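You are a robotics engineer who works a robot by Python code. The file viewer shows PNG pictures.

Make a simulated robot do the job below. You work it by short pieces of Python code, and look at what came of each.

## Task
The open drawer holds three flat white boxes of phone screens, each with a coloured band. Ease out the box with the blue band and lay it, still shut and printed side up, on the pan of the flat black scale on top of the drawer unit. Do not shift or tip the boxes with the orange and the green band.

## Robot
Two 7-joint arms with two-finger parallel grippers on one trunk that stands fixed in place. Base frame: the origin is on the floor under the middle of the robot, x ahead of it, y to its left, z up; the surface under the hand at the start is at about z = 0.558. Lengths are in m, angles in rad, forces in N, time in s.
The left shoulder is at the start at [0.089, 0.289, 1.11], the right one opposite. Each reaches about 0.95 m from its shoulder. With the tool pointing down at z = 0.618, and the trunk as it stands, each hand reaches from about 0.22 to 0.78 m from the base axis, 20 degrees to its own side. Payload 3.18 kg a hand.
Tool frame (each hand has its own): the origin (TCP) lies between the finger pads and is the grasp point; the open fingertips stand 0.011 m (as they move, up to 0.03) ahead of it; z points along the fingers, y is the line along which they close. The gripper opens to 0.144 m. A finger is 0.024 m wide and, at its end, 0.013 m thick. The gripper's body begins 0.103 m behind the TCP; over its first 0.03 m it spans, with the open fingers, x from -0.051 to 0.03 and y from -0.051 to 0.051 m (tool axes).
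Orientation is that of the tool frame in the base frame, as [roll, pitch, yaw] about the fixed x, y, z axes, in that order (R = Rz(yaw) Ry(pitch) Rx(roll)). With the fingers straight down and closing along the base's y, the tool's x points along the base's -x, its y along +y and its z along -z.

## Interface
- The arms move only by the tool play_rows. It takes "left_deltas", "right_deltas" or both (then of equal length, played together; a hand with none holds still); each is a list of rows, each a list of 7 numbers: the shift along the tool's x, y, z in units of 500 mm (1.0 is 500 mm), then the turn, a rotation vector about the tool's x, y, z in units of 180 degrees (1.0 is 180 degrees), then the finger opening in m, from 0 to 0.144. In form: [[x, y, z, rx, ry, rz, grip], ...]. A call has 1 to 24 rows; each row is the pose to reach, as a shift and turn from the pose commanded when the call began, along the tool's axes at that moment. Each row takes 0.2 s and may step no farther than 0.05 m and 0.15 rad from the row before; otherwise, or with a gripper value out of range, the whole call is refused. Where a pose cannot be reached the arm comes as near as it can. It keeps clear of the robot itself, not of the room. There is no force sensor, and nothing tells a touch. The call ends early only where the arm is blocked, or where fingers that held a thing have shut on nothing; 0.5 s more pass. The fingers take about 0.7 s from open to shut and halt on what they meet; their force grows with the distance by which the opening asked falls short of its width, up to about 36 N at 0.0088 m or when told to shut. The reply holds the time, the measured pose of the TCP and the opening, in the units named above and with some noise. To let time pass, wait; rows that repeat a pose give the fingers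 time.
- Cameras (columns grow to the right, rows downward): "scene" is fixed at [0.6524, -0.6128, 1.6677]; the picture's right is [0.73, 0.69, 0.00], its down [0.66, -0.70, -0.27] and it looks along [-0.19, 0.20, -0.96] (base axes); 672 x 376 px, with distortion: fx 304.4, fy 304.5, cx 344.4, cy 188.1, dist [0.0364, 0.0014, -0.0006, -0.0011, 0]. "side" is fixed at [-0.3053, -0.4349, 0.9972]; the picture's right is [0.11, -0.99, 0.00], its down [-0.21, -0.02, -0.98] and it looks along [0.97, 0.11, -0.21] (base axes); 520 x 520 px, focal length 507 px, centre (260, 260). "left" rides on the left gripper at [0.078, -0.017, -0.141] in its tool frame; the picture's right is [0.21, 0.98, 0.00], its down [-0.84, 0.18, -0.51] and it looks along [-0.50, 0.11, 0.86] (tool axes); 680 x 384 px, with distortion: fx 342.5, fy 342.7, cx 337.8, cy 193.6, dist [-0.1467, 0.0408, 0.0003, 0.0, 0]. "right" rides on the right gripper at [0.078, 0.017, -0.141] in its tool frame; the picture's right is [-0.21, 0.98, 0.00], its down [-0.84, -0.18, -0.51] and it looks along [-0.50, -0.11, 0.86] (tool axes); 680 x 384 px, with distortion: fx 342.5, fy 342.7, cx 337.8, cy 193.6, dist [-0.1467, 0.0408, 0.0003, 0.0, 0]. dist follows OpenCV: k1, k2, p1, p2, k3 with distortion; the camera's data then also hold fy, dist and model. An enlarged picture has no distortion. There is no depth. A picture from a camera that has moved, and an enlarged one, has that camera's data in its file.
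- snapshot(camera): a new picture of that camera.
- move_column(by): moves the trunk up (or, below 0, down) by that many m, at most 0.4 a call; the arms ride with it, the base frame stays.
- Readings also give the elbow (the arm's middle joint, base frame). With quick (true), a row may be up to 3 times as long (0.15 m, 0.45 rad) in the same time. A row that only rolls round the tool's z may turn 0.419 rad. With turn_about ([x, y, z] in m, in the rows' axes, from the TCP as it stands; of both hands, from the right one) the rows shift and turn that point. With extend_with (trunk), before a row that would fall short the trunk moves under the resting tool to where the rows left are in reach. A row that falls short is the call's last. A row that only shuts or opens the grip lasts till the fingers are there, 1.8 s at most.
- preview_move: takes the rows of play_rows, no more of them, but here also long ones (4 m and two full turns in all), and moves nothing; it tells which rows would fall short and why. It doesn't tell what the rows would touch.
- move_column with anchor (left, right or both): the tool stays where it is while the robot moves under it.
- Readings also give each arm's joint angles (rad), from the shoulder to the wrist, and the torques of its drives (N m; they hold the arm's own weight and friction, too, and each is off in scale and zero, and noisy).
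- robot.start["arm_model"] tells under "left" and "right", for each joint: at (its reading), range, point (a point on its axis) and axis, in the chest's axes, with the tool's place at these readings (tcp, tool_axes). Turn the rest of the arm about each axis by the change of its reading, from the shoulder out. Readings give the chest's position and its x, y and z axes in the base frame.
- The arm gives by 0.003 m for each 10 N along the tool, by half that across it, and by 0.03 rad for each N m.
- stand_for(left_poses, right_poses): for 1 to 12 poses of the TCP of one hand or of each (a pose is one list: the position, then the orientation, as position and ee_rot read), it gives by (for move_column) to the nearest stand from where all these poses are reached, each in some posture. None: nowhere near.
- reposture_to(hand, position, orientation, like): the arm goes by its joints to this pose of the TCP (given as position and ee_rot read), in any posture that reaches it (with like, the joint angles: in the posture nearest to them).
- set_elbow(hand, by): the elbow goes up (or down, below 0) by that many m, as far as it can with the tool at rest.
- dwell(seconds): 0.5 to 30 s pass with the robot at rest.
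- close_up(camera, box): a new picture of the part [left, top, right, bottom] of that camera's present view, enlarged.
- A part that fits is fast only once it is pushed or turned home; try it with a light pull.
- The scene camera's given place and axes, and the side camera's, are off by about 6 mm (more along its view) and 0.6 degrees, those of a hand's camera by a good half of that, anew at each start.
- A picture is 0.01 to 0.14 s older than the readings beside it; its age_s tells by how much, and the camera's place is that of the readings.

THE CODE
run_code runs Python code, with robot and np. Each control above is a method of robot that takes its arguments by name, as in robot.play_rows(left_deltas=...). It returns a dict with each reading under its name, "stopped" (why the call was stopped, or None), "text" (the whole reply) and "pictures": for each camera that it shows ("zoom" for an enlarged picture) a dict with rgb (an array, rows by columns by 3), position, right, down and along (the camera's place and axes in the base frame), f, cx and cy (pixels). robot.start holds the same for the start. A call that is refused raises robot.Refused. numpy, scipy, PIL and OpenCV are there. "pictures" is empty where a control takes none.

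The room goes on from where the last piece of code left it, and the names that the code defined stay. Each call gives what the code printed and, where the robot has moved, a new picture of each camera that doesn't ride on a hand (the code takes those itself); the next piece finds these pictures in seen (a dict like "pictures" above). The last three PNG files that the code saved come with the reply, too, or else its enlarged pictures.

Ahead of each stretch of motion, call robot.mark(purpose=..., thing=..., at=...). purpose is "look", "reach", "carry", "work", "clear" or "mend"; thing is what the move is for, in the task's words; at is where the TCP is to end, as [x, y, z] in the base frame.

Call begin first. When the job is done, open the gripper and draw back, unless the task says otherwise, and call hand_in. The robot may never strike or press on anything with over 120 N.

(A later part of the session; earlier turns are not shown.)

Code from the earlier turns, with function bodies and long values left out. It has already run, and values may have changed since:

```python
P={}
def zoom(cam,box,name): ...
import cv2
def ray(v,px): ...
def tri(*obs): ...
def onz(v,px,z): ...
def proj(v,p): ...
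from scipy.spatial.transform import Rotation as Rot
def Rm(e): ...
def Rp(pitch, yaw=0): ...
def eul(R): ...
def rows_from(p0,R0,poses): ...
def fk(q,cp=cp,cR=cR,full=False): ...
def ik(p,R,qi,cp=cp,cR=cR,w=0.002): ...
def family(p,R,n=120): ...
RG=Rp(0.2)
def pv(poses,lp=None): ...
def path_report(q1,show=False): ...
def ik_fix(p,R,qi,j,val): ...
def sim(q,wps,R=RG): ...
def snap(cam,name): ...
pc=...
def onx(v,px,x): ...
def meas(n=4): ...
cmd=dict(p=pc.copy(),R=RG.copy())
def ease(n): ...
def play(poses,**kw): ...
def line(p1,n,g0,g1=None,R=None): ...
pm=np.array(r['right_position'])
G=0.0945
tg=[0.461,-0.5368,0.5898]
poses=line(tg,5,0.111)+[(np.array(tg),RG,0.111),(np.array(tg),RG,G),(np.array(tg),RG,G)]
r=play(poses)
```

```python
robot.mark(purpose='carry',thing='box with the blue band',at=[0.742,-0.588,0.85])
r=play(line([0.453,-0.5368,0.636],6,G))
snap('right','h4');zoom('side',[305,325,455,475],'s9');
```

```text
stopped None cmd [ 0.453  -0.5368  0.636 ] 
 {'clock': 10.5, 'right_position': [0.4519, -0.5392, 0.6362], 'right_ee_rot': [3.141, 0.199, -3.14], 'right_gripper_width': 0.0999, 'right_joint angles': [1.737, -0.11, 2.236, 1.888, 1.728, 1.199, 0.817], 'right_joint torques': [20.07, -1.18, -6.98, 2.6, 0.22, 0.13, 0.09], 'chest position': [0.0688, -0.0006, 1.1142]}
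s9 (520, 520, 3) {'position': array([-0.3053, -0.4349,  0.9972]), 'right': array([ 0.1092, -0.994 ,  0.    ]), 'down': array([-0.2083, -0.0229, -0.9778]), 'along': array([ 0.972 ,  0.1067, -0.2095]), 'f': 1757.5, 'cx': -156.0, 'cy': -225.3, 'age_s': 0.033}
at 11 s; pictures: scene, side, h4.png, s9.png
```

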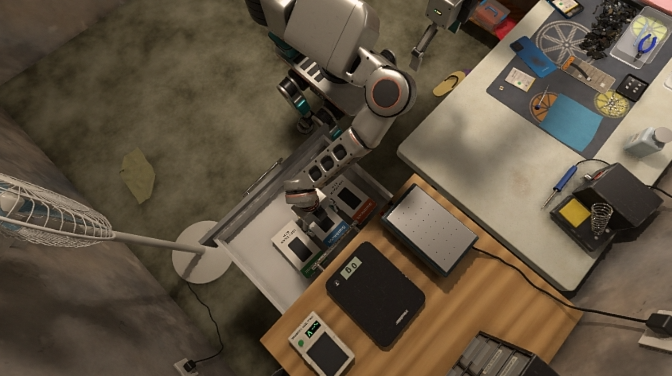

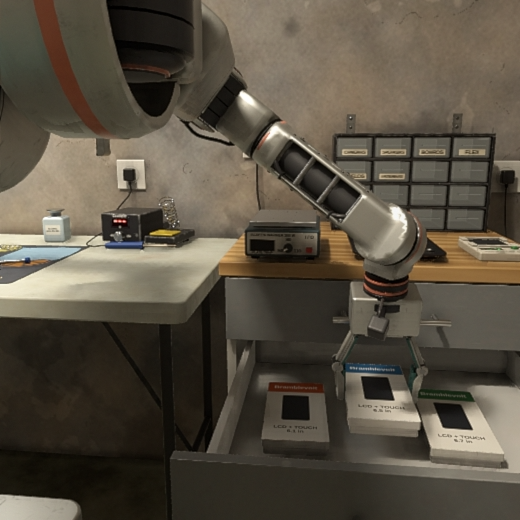

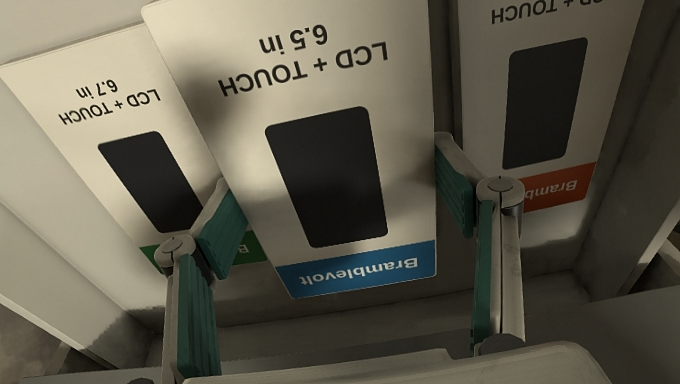

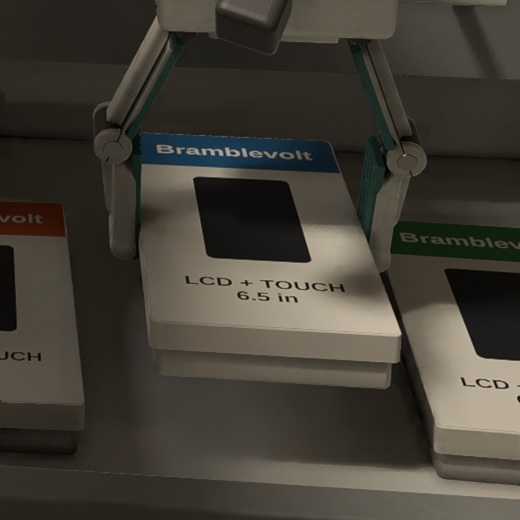

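```python
for k,px in dict(near1=(400,54),near2=(210,87),left1=(455,90),left2=(480,270),far1=(440,313),far2=(290,337),right1=(172,140),right2=(230,300),T=(220,126),Tfar=(222,141),Tleft=(236,124),dispfar=(315,124)).items(): print(k,onz('r2',px,0.818))
print('far edge',tri(('r2',(360,308)),('s2',(212,217))))
pm=np.array(r['right_position']);zt=0.584+pm[2]-0.5897
for k,px in dict(FL=(437,275),FR=(292,299),NR=(139,7),L=(430,2)).items(): print(k,onz('h4',px,zt)-pm)
from scipy.interpolate import CubicSpline
def curve(wps,n,g,R=None):
    W=np.vstack([cmd['p'],wps]);u=np.r_[0,np.cumsum(np.linalg.norm(np.diff(W,axis=0),axis=1))]
    cs=CubicSpline(u,W,bc_type='natural')
    v=np.minimum(1,np.minimum((np.arange(n)+0.7)/4,(n-np.arange(n)-0.3)/4));s=np.cumsum(v)/v.sum()
    return [(cs(u[-1]*x),RG,g) for x in s]
for yo in (0,-0.015,-0.03):
    poses=curve([[0.426,-0.595+yo/2,0.688],[0.421,-0.635+yo,0.765],[0.45,-0.648+yo,0.855],[0.55,-0.638+yo,0.895],[0.68,-0.603+yo/3,0.89],[0.742,-0.585,0.875]],20,G)
    ex=[([0.742,-0.585,0.848],RG,G),([0.72,-0.59,0.95],RG,0.13)]
    print(yo,robot.preview_move(right_deltas=rows_from(cmd['p'],cmd['R'],poses+ex))['text'])
    if yo==0: print(np.array([p for p,_,_ in poses]))
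```

```text
near1 [ 0.6142 -0.5362  0.818 ]
near2 [ 0.6143 -0.6474  0.818 ]
left1 [ 0.6463 -0.5083  0.818 ]
left2 [ 0.7995 -0.5076  0.818 ]
far1 [ 0.8362 -0.5385  0.818 ]
far2 [ 0.8391 -0.6446  0.818 ]
right1 [ 0.6482 -0.6794  0.818 ]
right2 [ 0.7931 -0.6773  0.818 ]
T [ 0.6438 -0.6485  0.818 ]
Tfar [ 0.6553 -0.65    0.818 ]
Tleft [ 0.6443 -0.6388  0.818 ]
dispfar [ 0.6541 -0.5927  0.818 ]
far edge (array([ 0.8198, -0.5908,  0.8181]), [0.0009, 0.0009])
FL [ 0.0953  0.0479 -0.0057]
FR [ 0.097  -0.0528 -0.0057]
NR [-0.0943 -0.0514 -0.0057]
L [-0.072   0.0485 -0.0057]
0 every row is in reach
[[ 0.4507 -0.5414  0.6395]
 [ 0.445  -0.5525  0.6481]
 [ 0.4366 -0.5697  0.6624]
 [ 0.4273 -0.5915  0.6839]
 [ 0.4214 -0.6116  0.7114]
 [ 0.4199 -0.6274  0.743 ]
 [ 0.4222 -0.6384  0.7777]
 [ 0.4289 -0.6449  0.8133]
 [ 0.4426 -0.6477  0.8451]
 [ 0.4659 -0.6477  0.8689]
 [ 0.4975 -0.6454  0.884 ]
 [ 0.5333 -0.6408  0.8926]
 [ 0.5693 -0.6341  0.8969]
 [ 0.6038 -0.6256  0.898 ]
 [ 0.6372 -0.616   0.8963]
 [ 0.67   -0.606   0.8919]
 [ 0.7002 -0.597   0.8856]
 [ 0.7223 -0.5906  0.8802]
 [ 0.7363 -0.5866  0.8765]
 [ 0.742  -0.585   0.875 ]]
-0.015 every row is in reach
-0.03 every row is in reach
at 11 s; pictures: scene, side
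```

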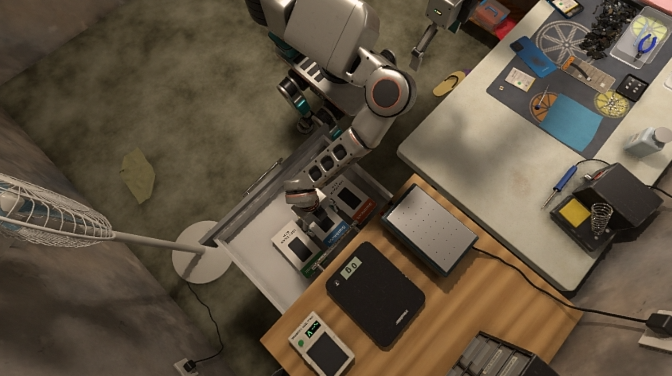

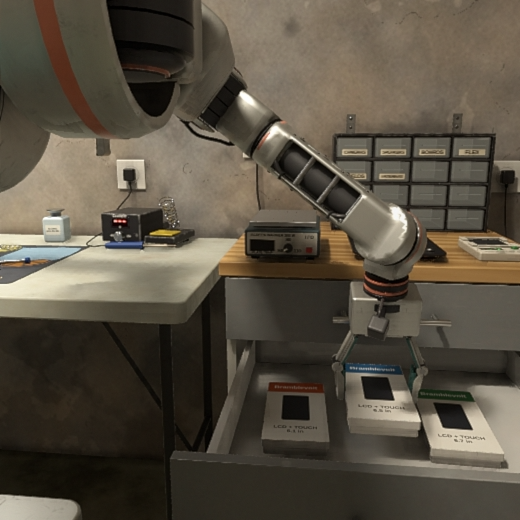

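```python
yo=-0.008
poses=curve([[0.426,-0.595+yo/2,0.688],[0.421,-0.635+yo,0.765],[0.45,-0.648+yo,0.855],[0.55,-0.638+yo,0.895],[0.68,-0.602+yo/3,0.89],[0.745,-0.583,0.872]],21,G)
t=robot.preview_move(right_deltas=rows_from(cmd['p'],cmd['R'],poses+[([0.745,-0.583,0.848],RG,G)]))['text'];print(t)
if t.startswith('every'):
    robot.mark(purpose='carry',thing='box with the blue band',at=[0.744,-0.586,0.849])
    r=play(poses)
    snap('right','h5');zoom('side',[335,170,455,290],'s10');zoom('scene',[310,230,440,360],'c5')
```

```text
every row is in reach
stopped None cmd [ 0.745 -0.583  0.872] 
 {'clock': 15.2, 'right_position': [0.7432, -0.5848, 0.8731], 'right_ee_rot': [3.141, 0.197, -3.14], 'right_gripper_width': 0.0999, 'right_joint angles': [1.845, 0.103, 1.758, 0.752, 1.028, 1.639, 1.791], 'right_joint torques': [27.2, -1.27, -5.02, -0.58, 0.38, -0.22, 0.06], 'chest position': [0.0692, -0.0005, 1.1136]}
s10 (520, 520, 3) {'position': array([-0.3053, -0.4349,  0.9972]), 'right': array([ 0.1092, -0.994 ,  0.    ]), 'down': array([-0.2083, -0.0229, -0.9778]), 'along': array([ 0.972 ,  0.1067, -0.2095]), 'f': 2196.9, 'cx': -325.0, 'cy': 390.0, 'age_s': 0.013}
c5 (378, 672, 3) {'position': array([ 0.6524, -0.6128,  1.6677]), 'right': array([0.7252, 0.6886, 0.    ]), 'down': array([ 0.6623, -0.6975, -0.2738]), 'along': array([-0.1885,  0.1986, -0.9618]), 'f': 896.1, 'cx': 246.2, 'cy': -122.9, 'age_s': 0.038}
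at 15 s; pictures: scene, side, h5.png, s10.png, c5.png
```

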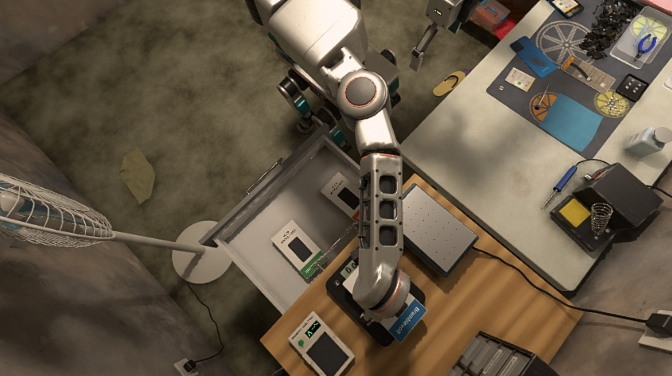

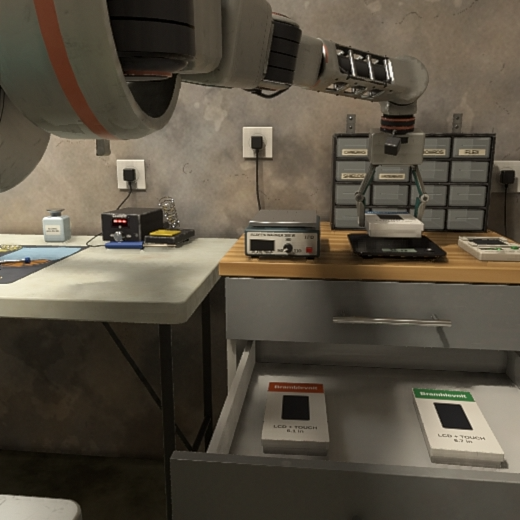

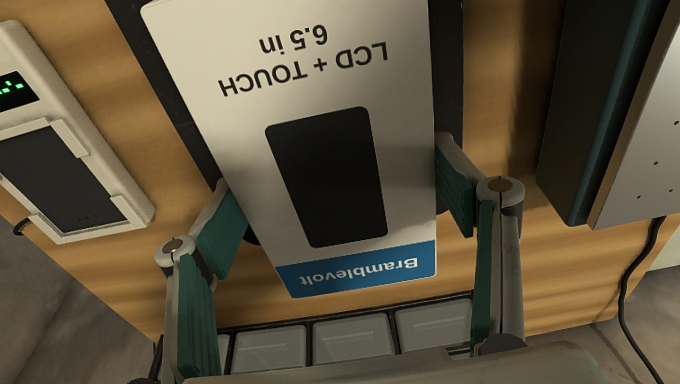

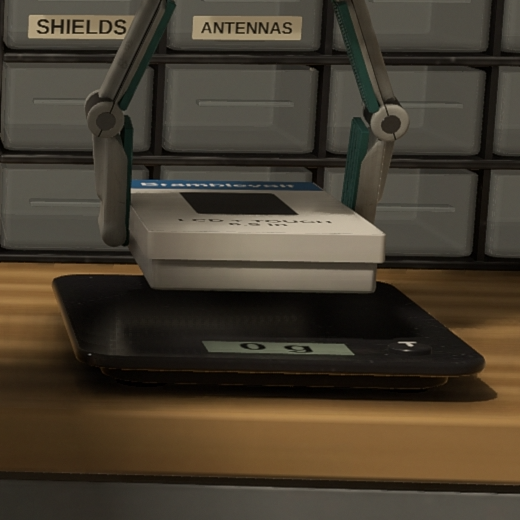

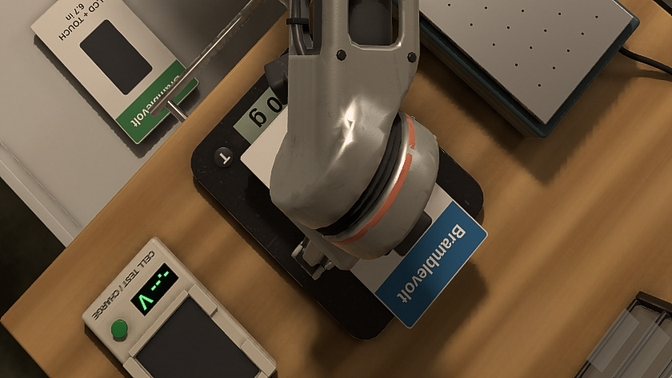

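```python
zb=onx('s10',(280,291),0.652);zs=onx('s10',(280,342.5),0.654);print(zb,zs,zb[2]-zs[2],onx('s10',(376,290),0.652),onx('s10',(385,349),0.644))
robot.mark(purpose='carry',thing='box with the blue band',at=[0.744,-0.586,0.85])
r=play(line([0.7455,-0.584,0.8487],5,G))
zoom('side',[335,170,455,290],'s11');
```

```text
[ 0.652  -0.592   0.8406] [ 0.654  -0.5936  0.8177] 0.02290000000000003 [ 0.652  -0.6322  0.8418] [ 0.644  -0.6359  0.8177]
stopped None cmd [ 0.7455 -0.584   0.8487] 
 {'clock': 16.7, 'right_position': [0.744, -0.5861, 0.849], 'right_ee_rot': [3.14, 0.199, -3.14], 'right_gripper_width': 0.0999, 'right_joint angles': [1.822, 0.112, 1.801, 0.74, 1.033, 1.585, 1.813], 'right_joint torques': [25.49, -1.81, -3.96, -0.3, 0.12, -0.06, 0.02], 'chest position': [0.0688, -0.0004, 1.1139]}
s11 (520, 520, 3) {'position': array([-0.3053, -0.4349,  0.9972]), 'right': array([ 0.1092, -0.994 ,  0.    ]), 'down': array([-0.2083, -0.0229, -0.9778]), 'along': array([ 0.972 ,  0.1067, -0.2095]), 'f': 2196.9, 'cx': -325.0, 'cy': 390.0, 'age_s': 0.018}
at 17 s; pictures: scene, side, s11.png
```

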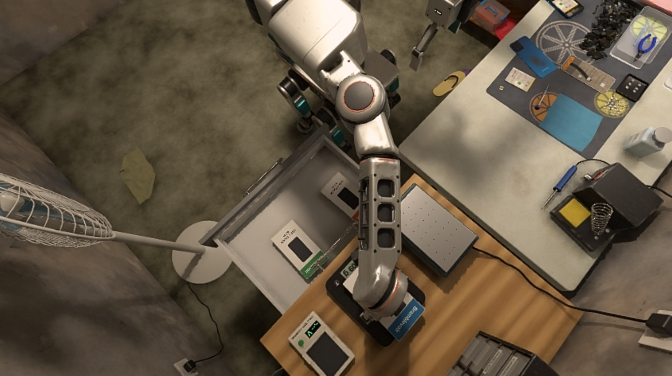

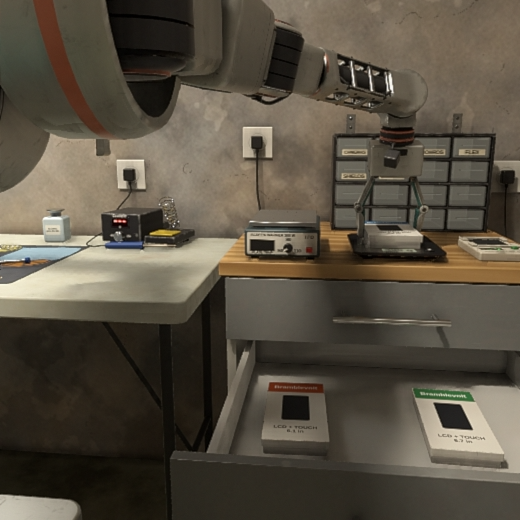

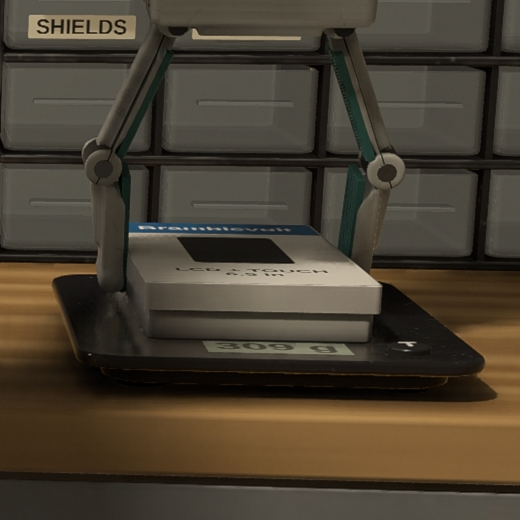

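```python
end=[0.68,-0.60,0.975]
poses=[(cmd['p'].copy(),RG,0.13)]+curve([[0.737,-0.584,0.89],[0.715,-0.59,0.94],end],9,0.13)
t=robot.preview_move(right_deltas=rows_from(cmd['p'],cmd['R'],poses))['text'];print(t)
if t.startswith('every'):
    robot.mark(purpose='clear',thing='box with the blue band',at=end)
    r=play(poses)
    snap('right','h6');zoom('side',[335,170,455,290],'s12');zoom('side',[200,290,520,520],'s13')
    for nm,(x0,y0,x1,y1) in dict(orange=(100,290,215,415),green=(350,300,500,430)).items():
        A=cv2.cvtColor(P['b']['rgb'],cv2.COLOR_RGB2GRAY)[y0:y1,x0:x1].astype(np.float32);B=cv2.cvtColor(P['s13']['rgb'],cv2.COLOR_RGB2GRAY)[y0:y1,x0:x1].astype(np.float32)
        print(nm,cv2.phaseCorrelate(A,B))
```

```text
every row is in reach
stopped None cmd [ 0.68  -0.6    0.975] 
 {'clock': 19.7, 'right_position': [0.68, -0.6007, 0.973], 'right_ee_rot': [3.14, 0.199, -3.14], 'right_gripper_width': 0.1301, 'right_joint angles': [2.066, 0.014, 1.761, 1.07, 0.841, 1.754, 1.536], 'right_joint torques': [25.12, -3.32, -6.34, -2.27, 0.23, 0.01, 0.08], 'chest position': [0.0689, -0.0005, 1.1138]}
s12 (520, 520, 3) {'position': array([-0.3053, -0.4349,  0.9972]), 'right': array([ 0.1092, -0.994 ,  0.    ]), 'down': array([-0.2083, -0.0229, -0.9778]), 'along': array([ 0.972 ,  0.1067, -0.2095]), 'f': 2196.9, 'cx': -325.0, 'cy': 390.0, 'age_s': 0.043}
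s13 (520, 520, 3) {'position': array([-0.3053, -0.4349,  0.9972]), 'right': array([ 0.1092, -0.994 ,  0.    ]), 'down': array([-0.2083, -0.0229, -0.9778]), 'along': array([ 0.972 ,  0.1067, -0.2095]), 'f': 823.8, 'cx': 97.5, 'cy': 97.5, 'age_s': 0.043}
orange ((-0.008707322095730774, 0.5318142470094713), 0.8996721743265788)
green ((-0.011356073626458851, 0.4991592027238312), 0.8607367922935957)
at 20 s; pictures: scene, side, h6.png, s12.png, s13.png
```

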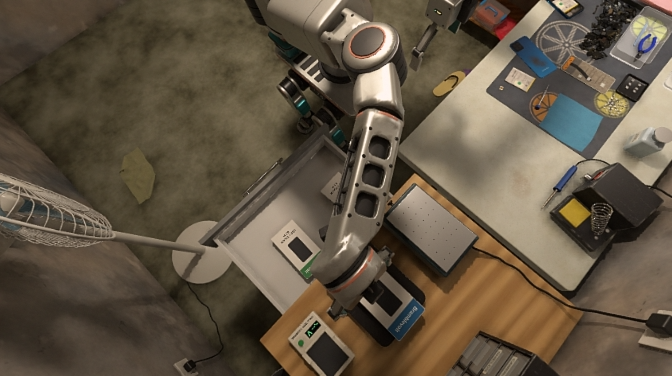

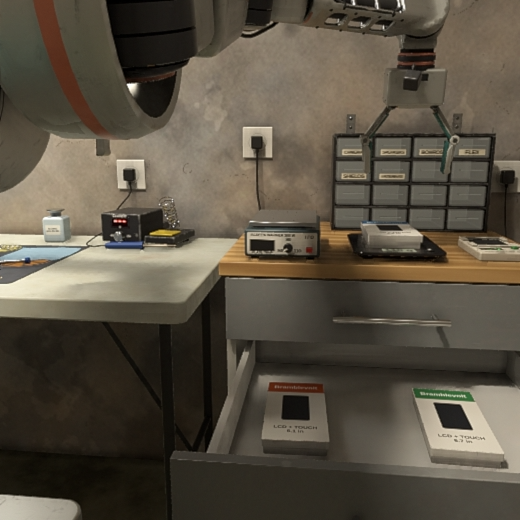

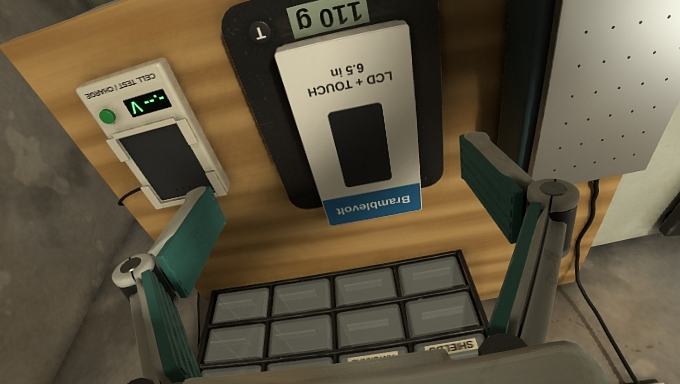

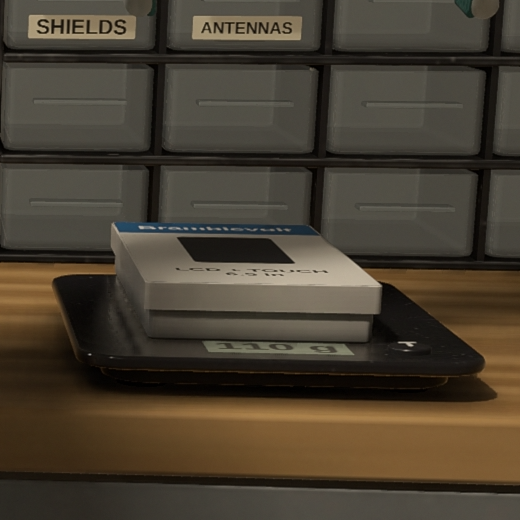

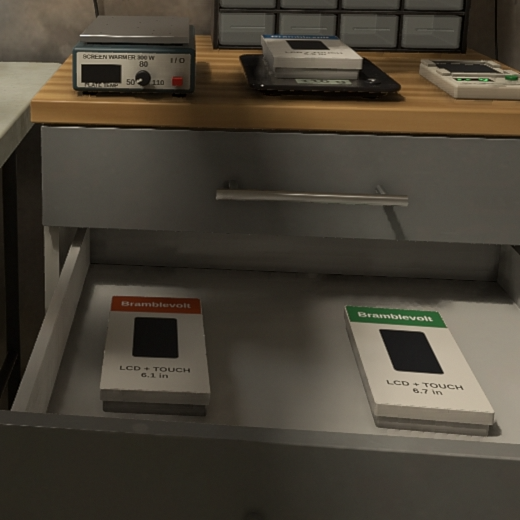

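Request:
hand_in()

```text
Handed in.
```

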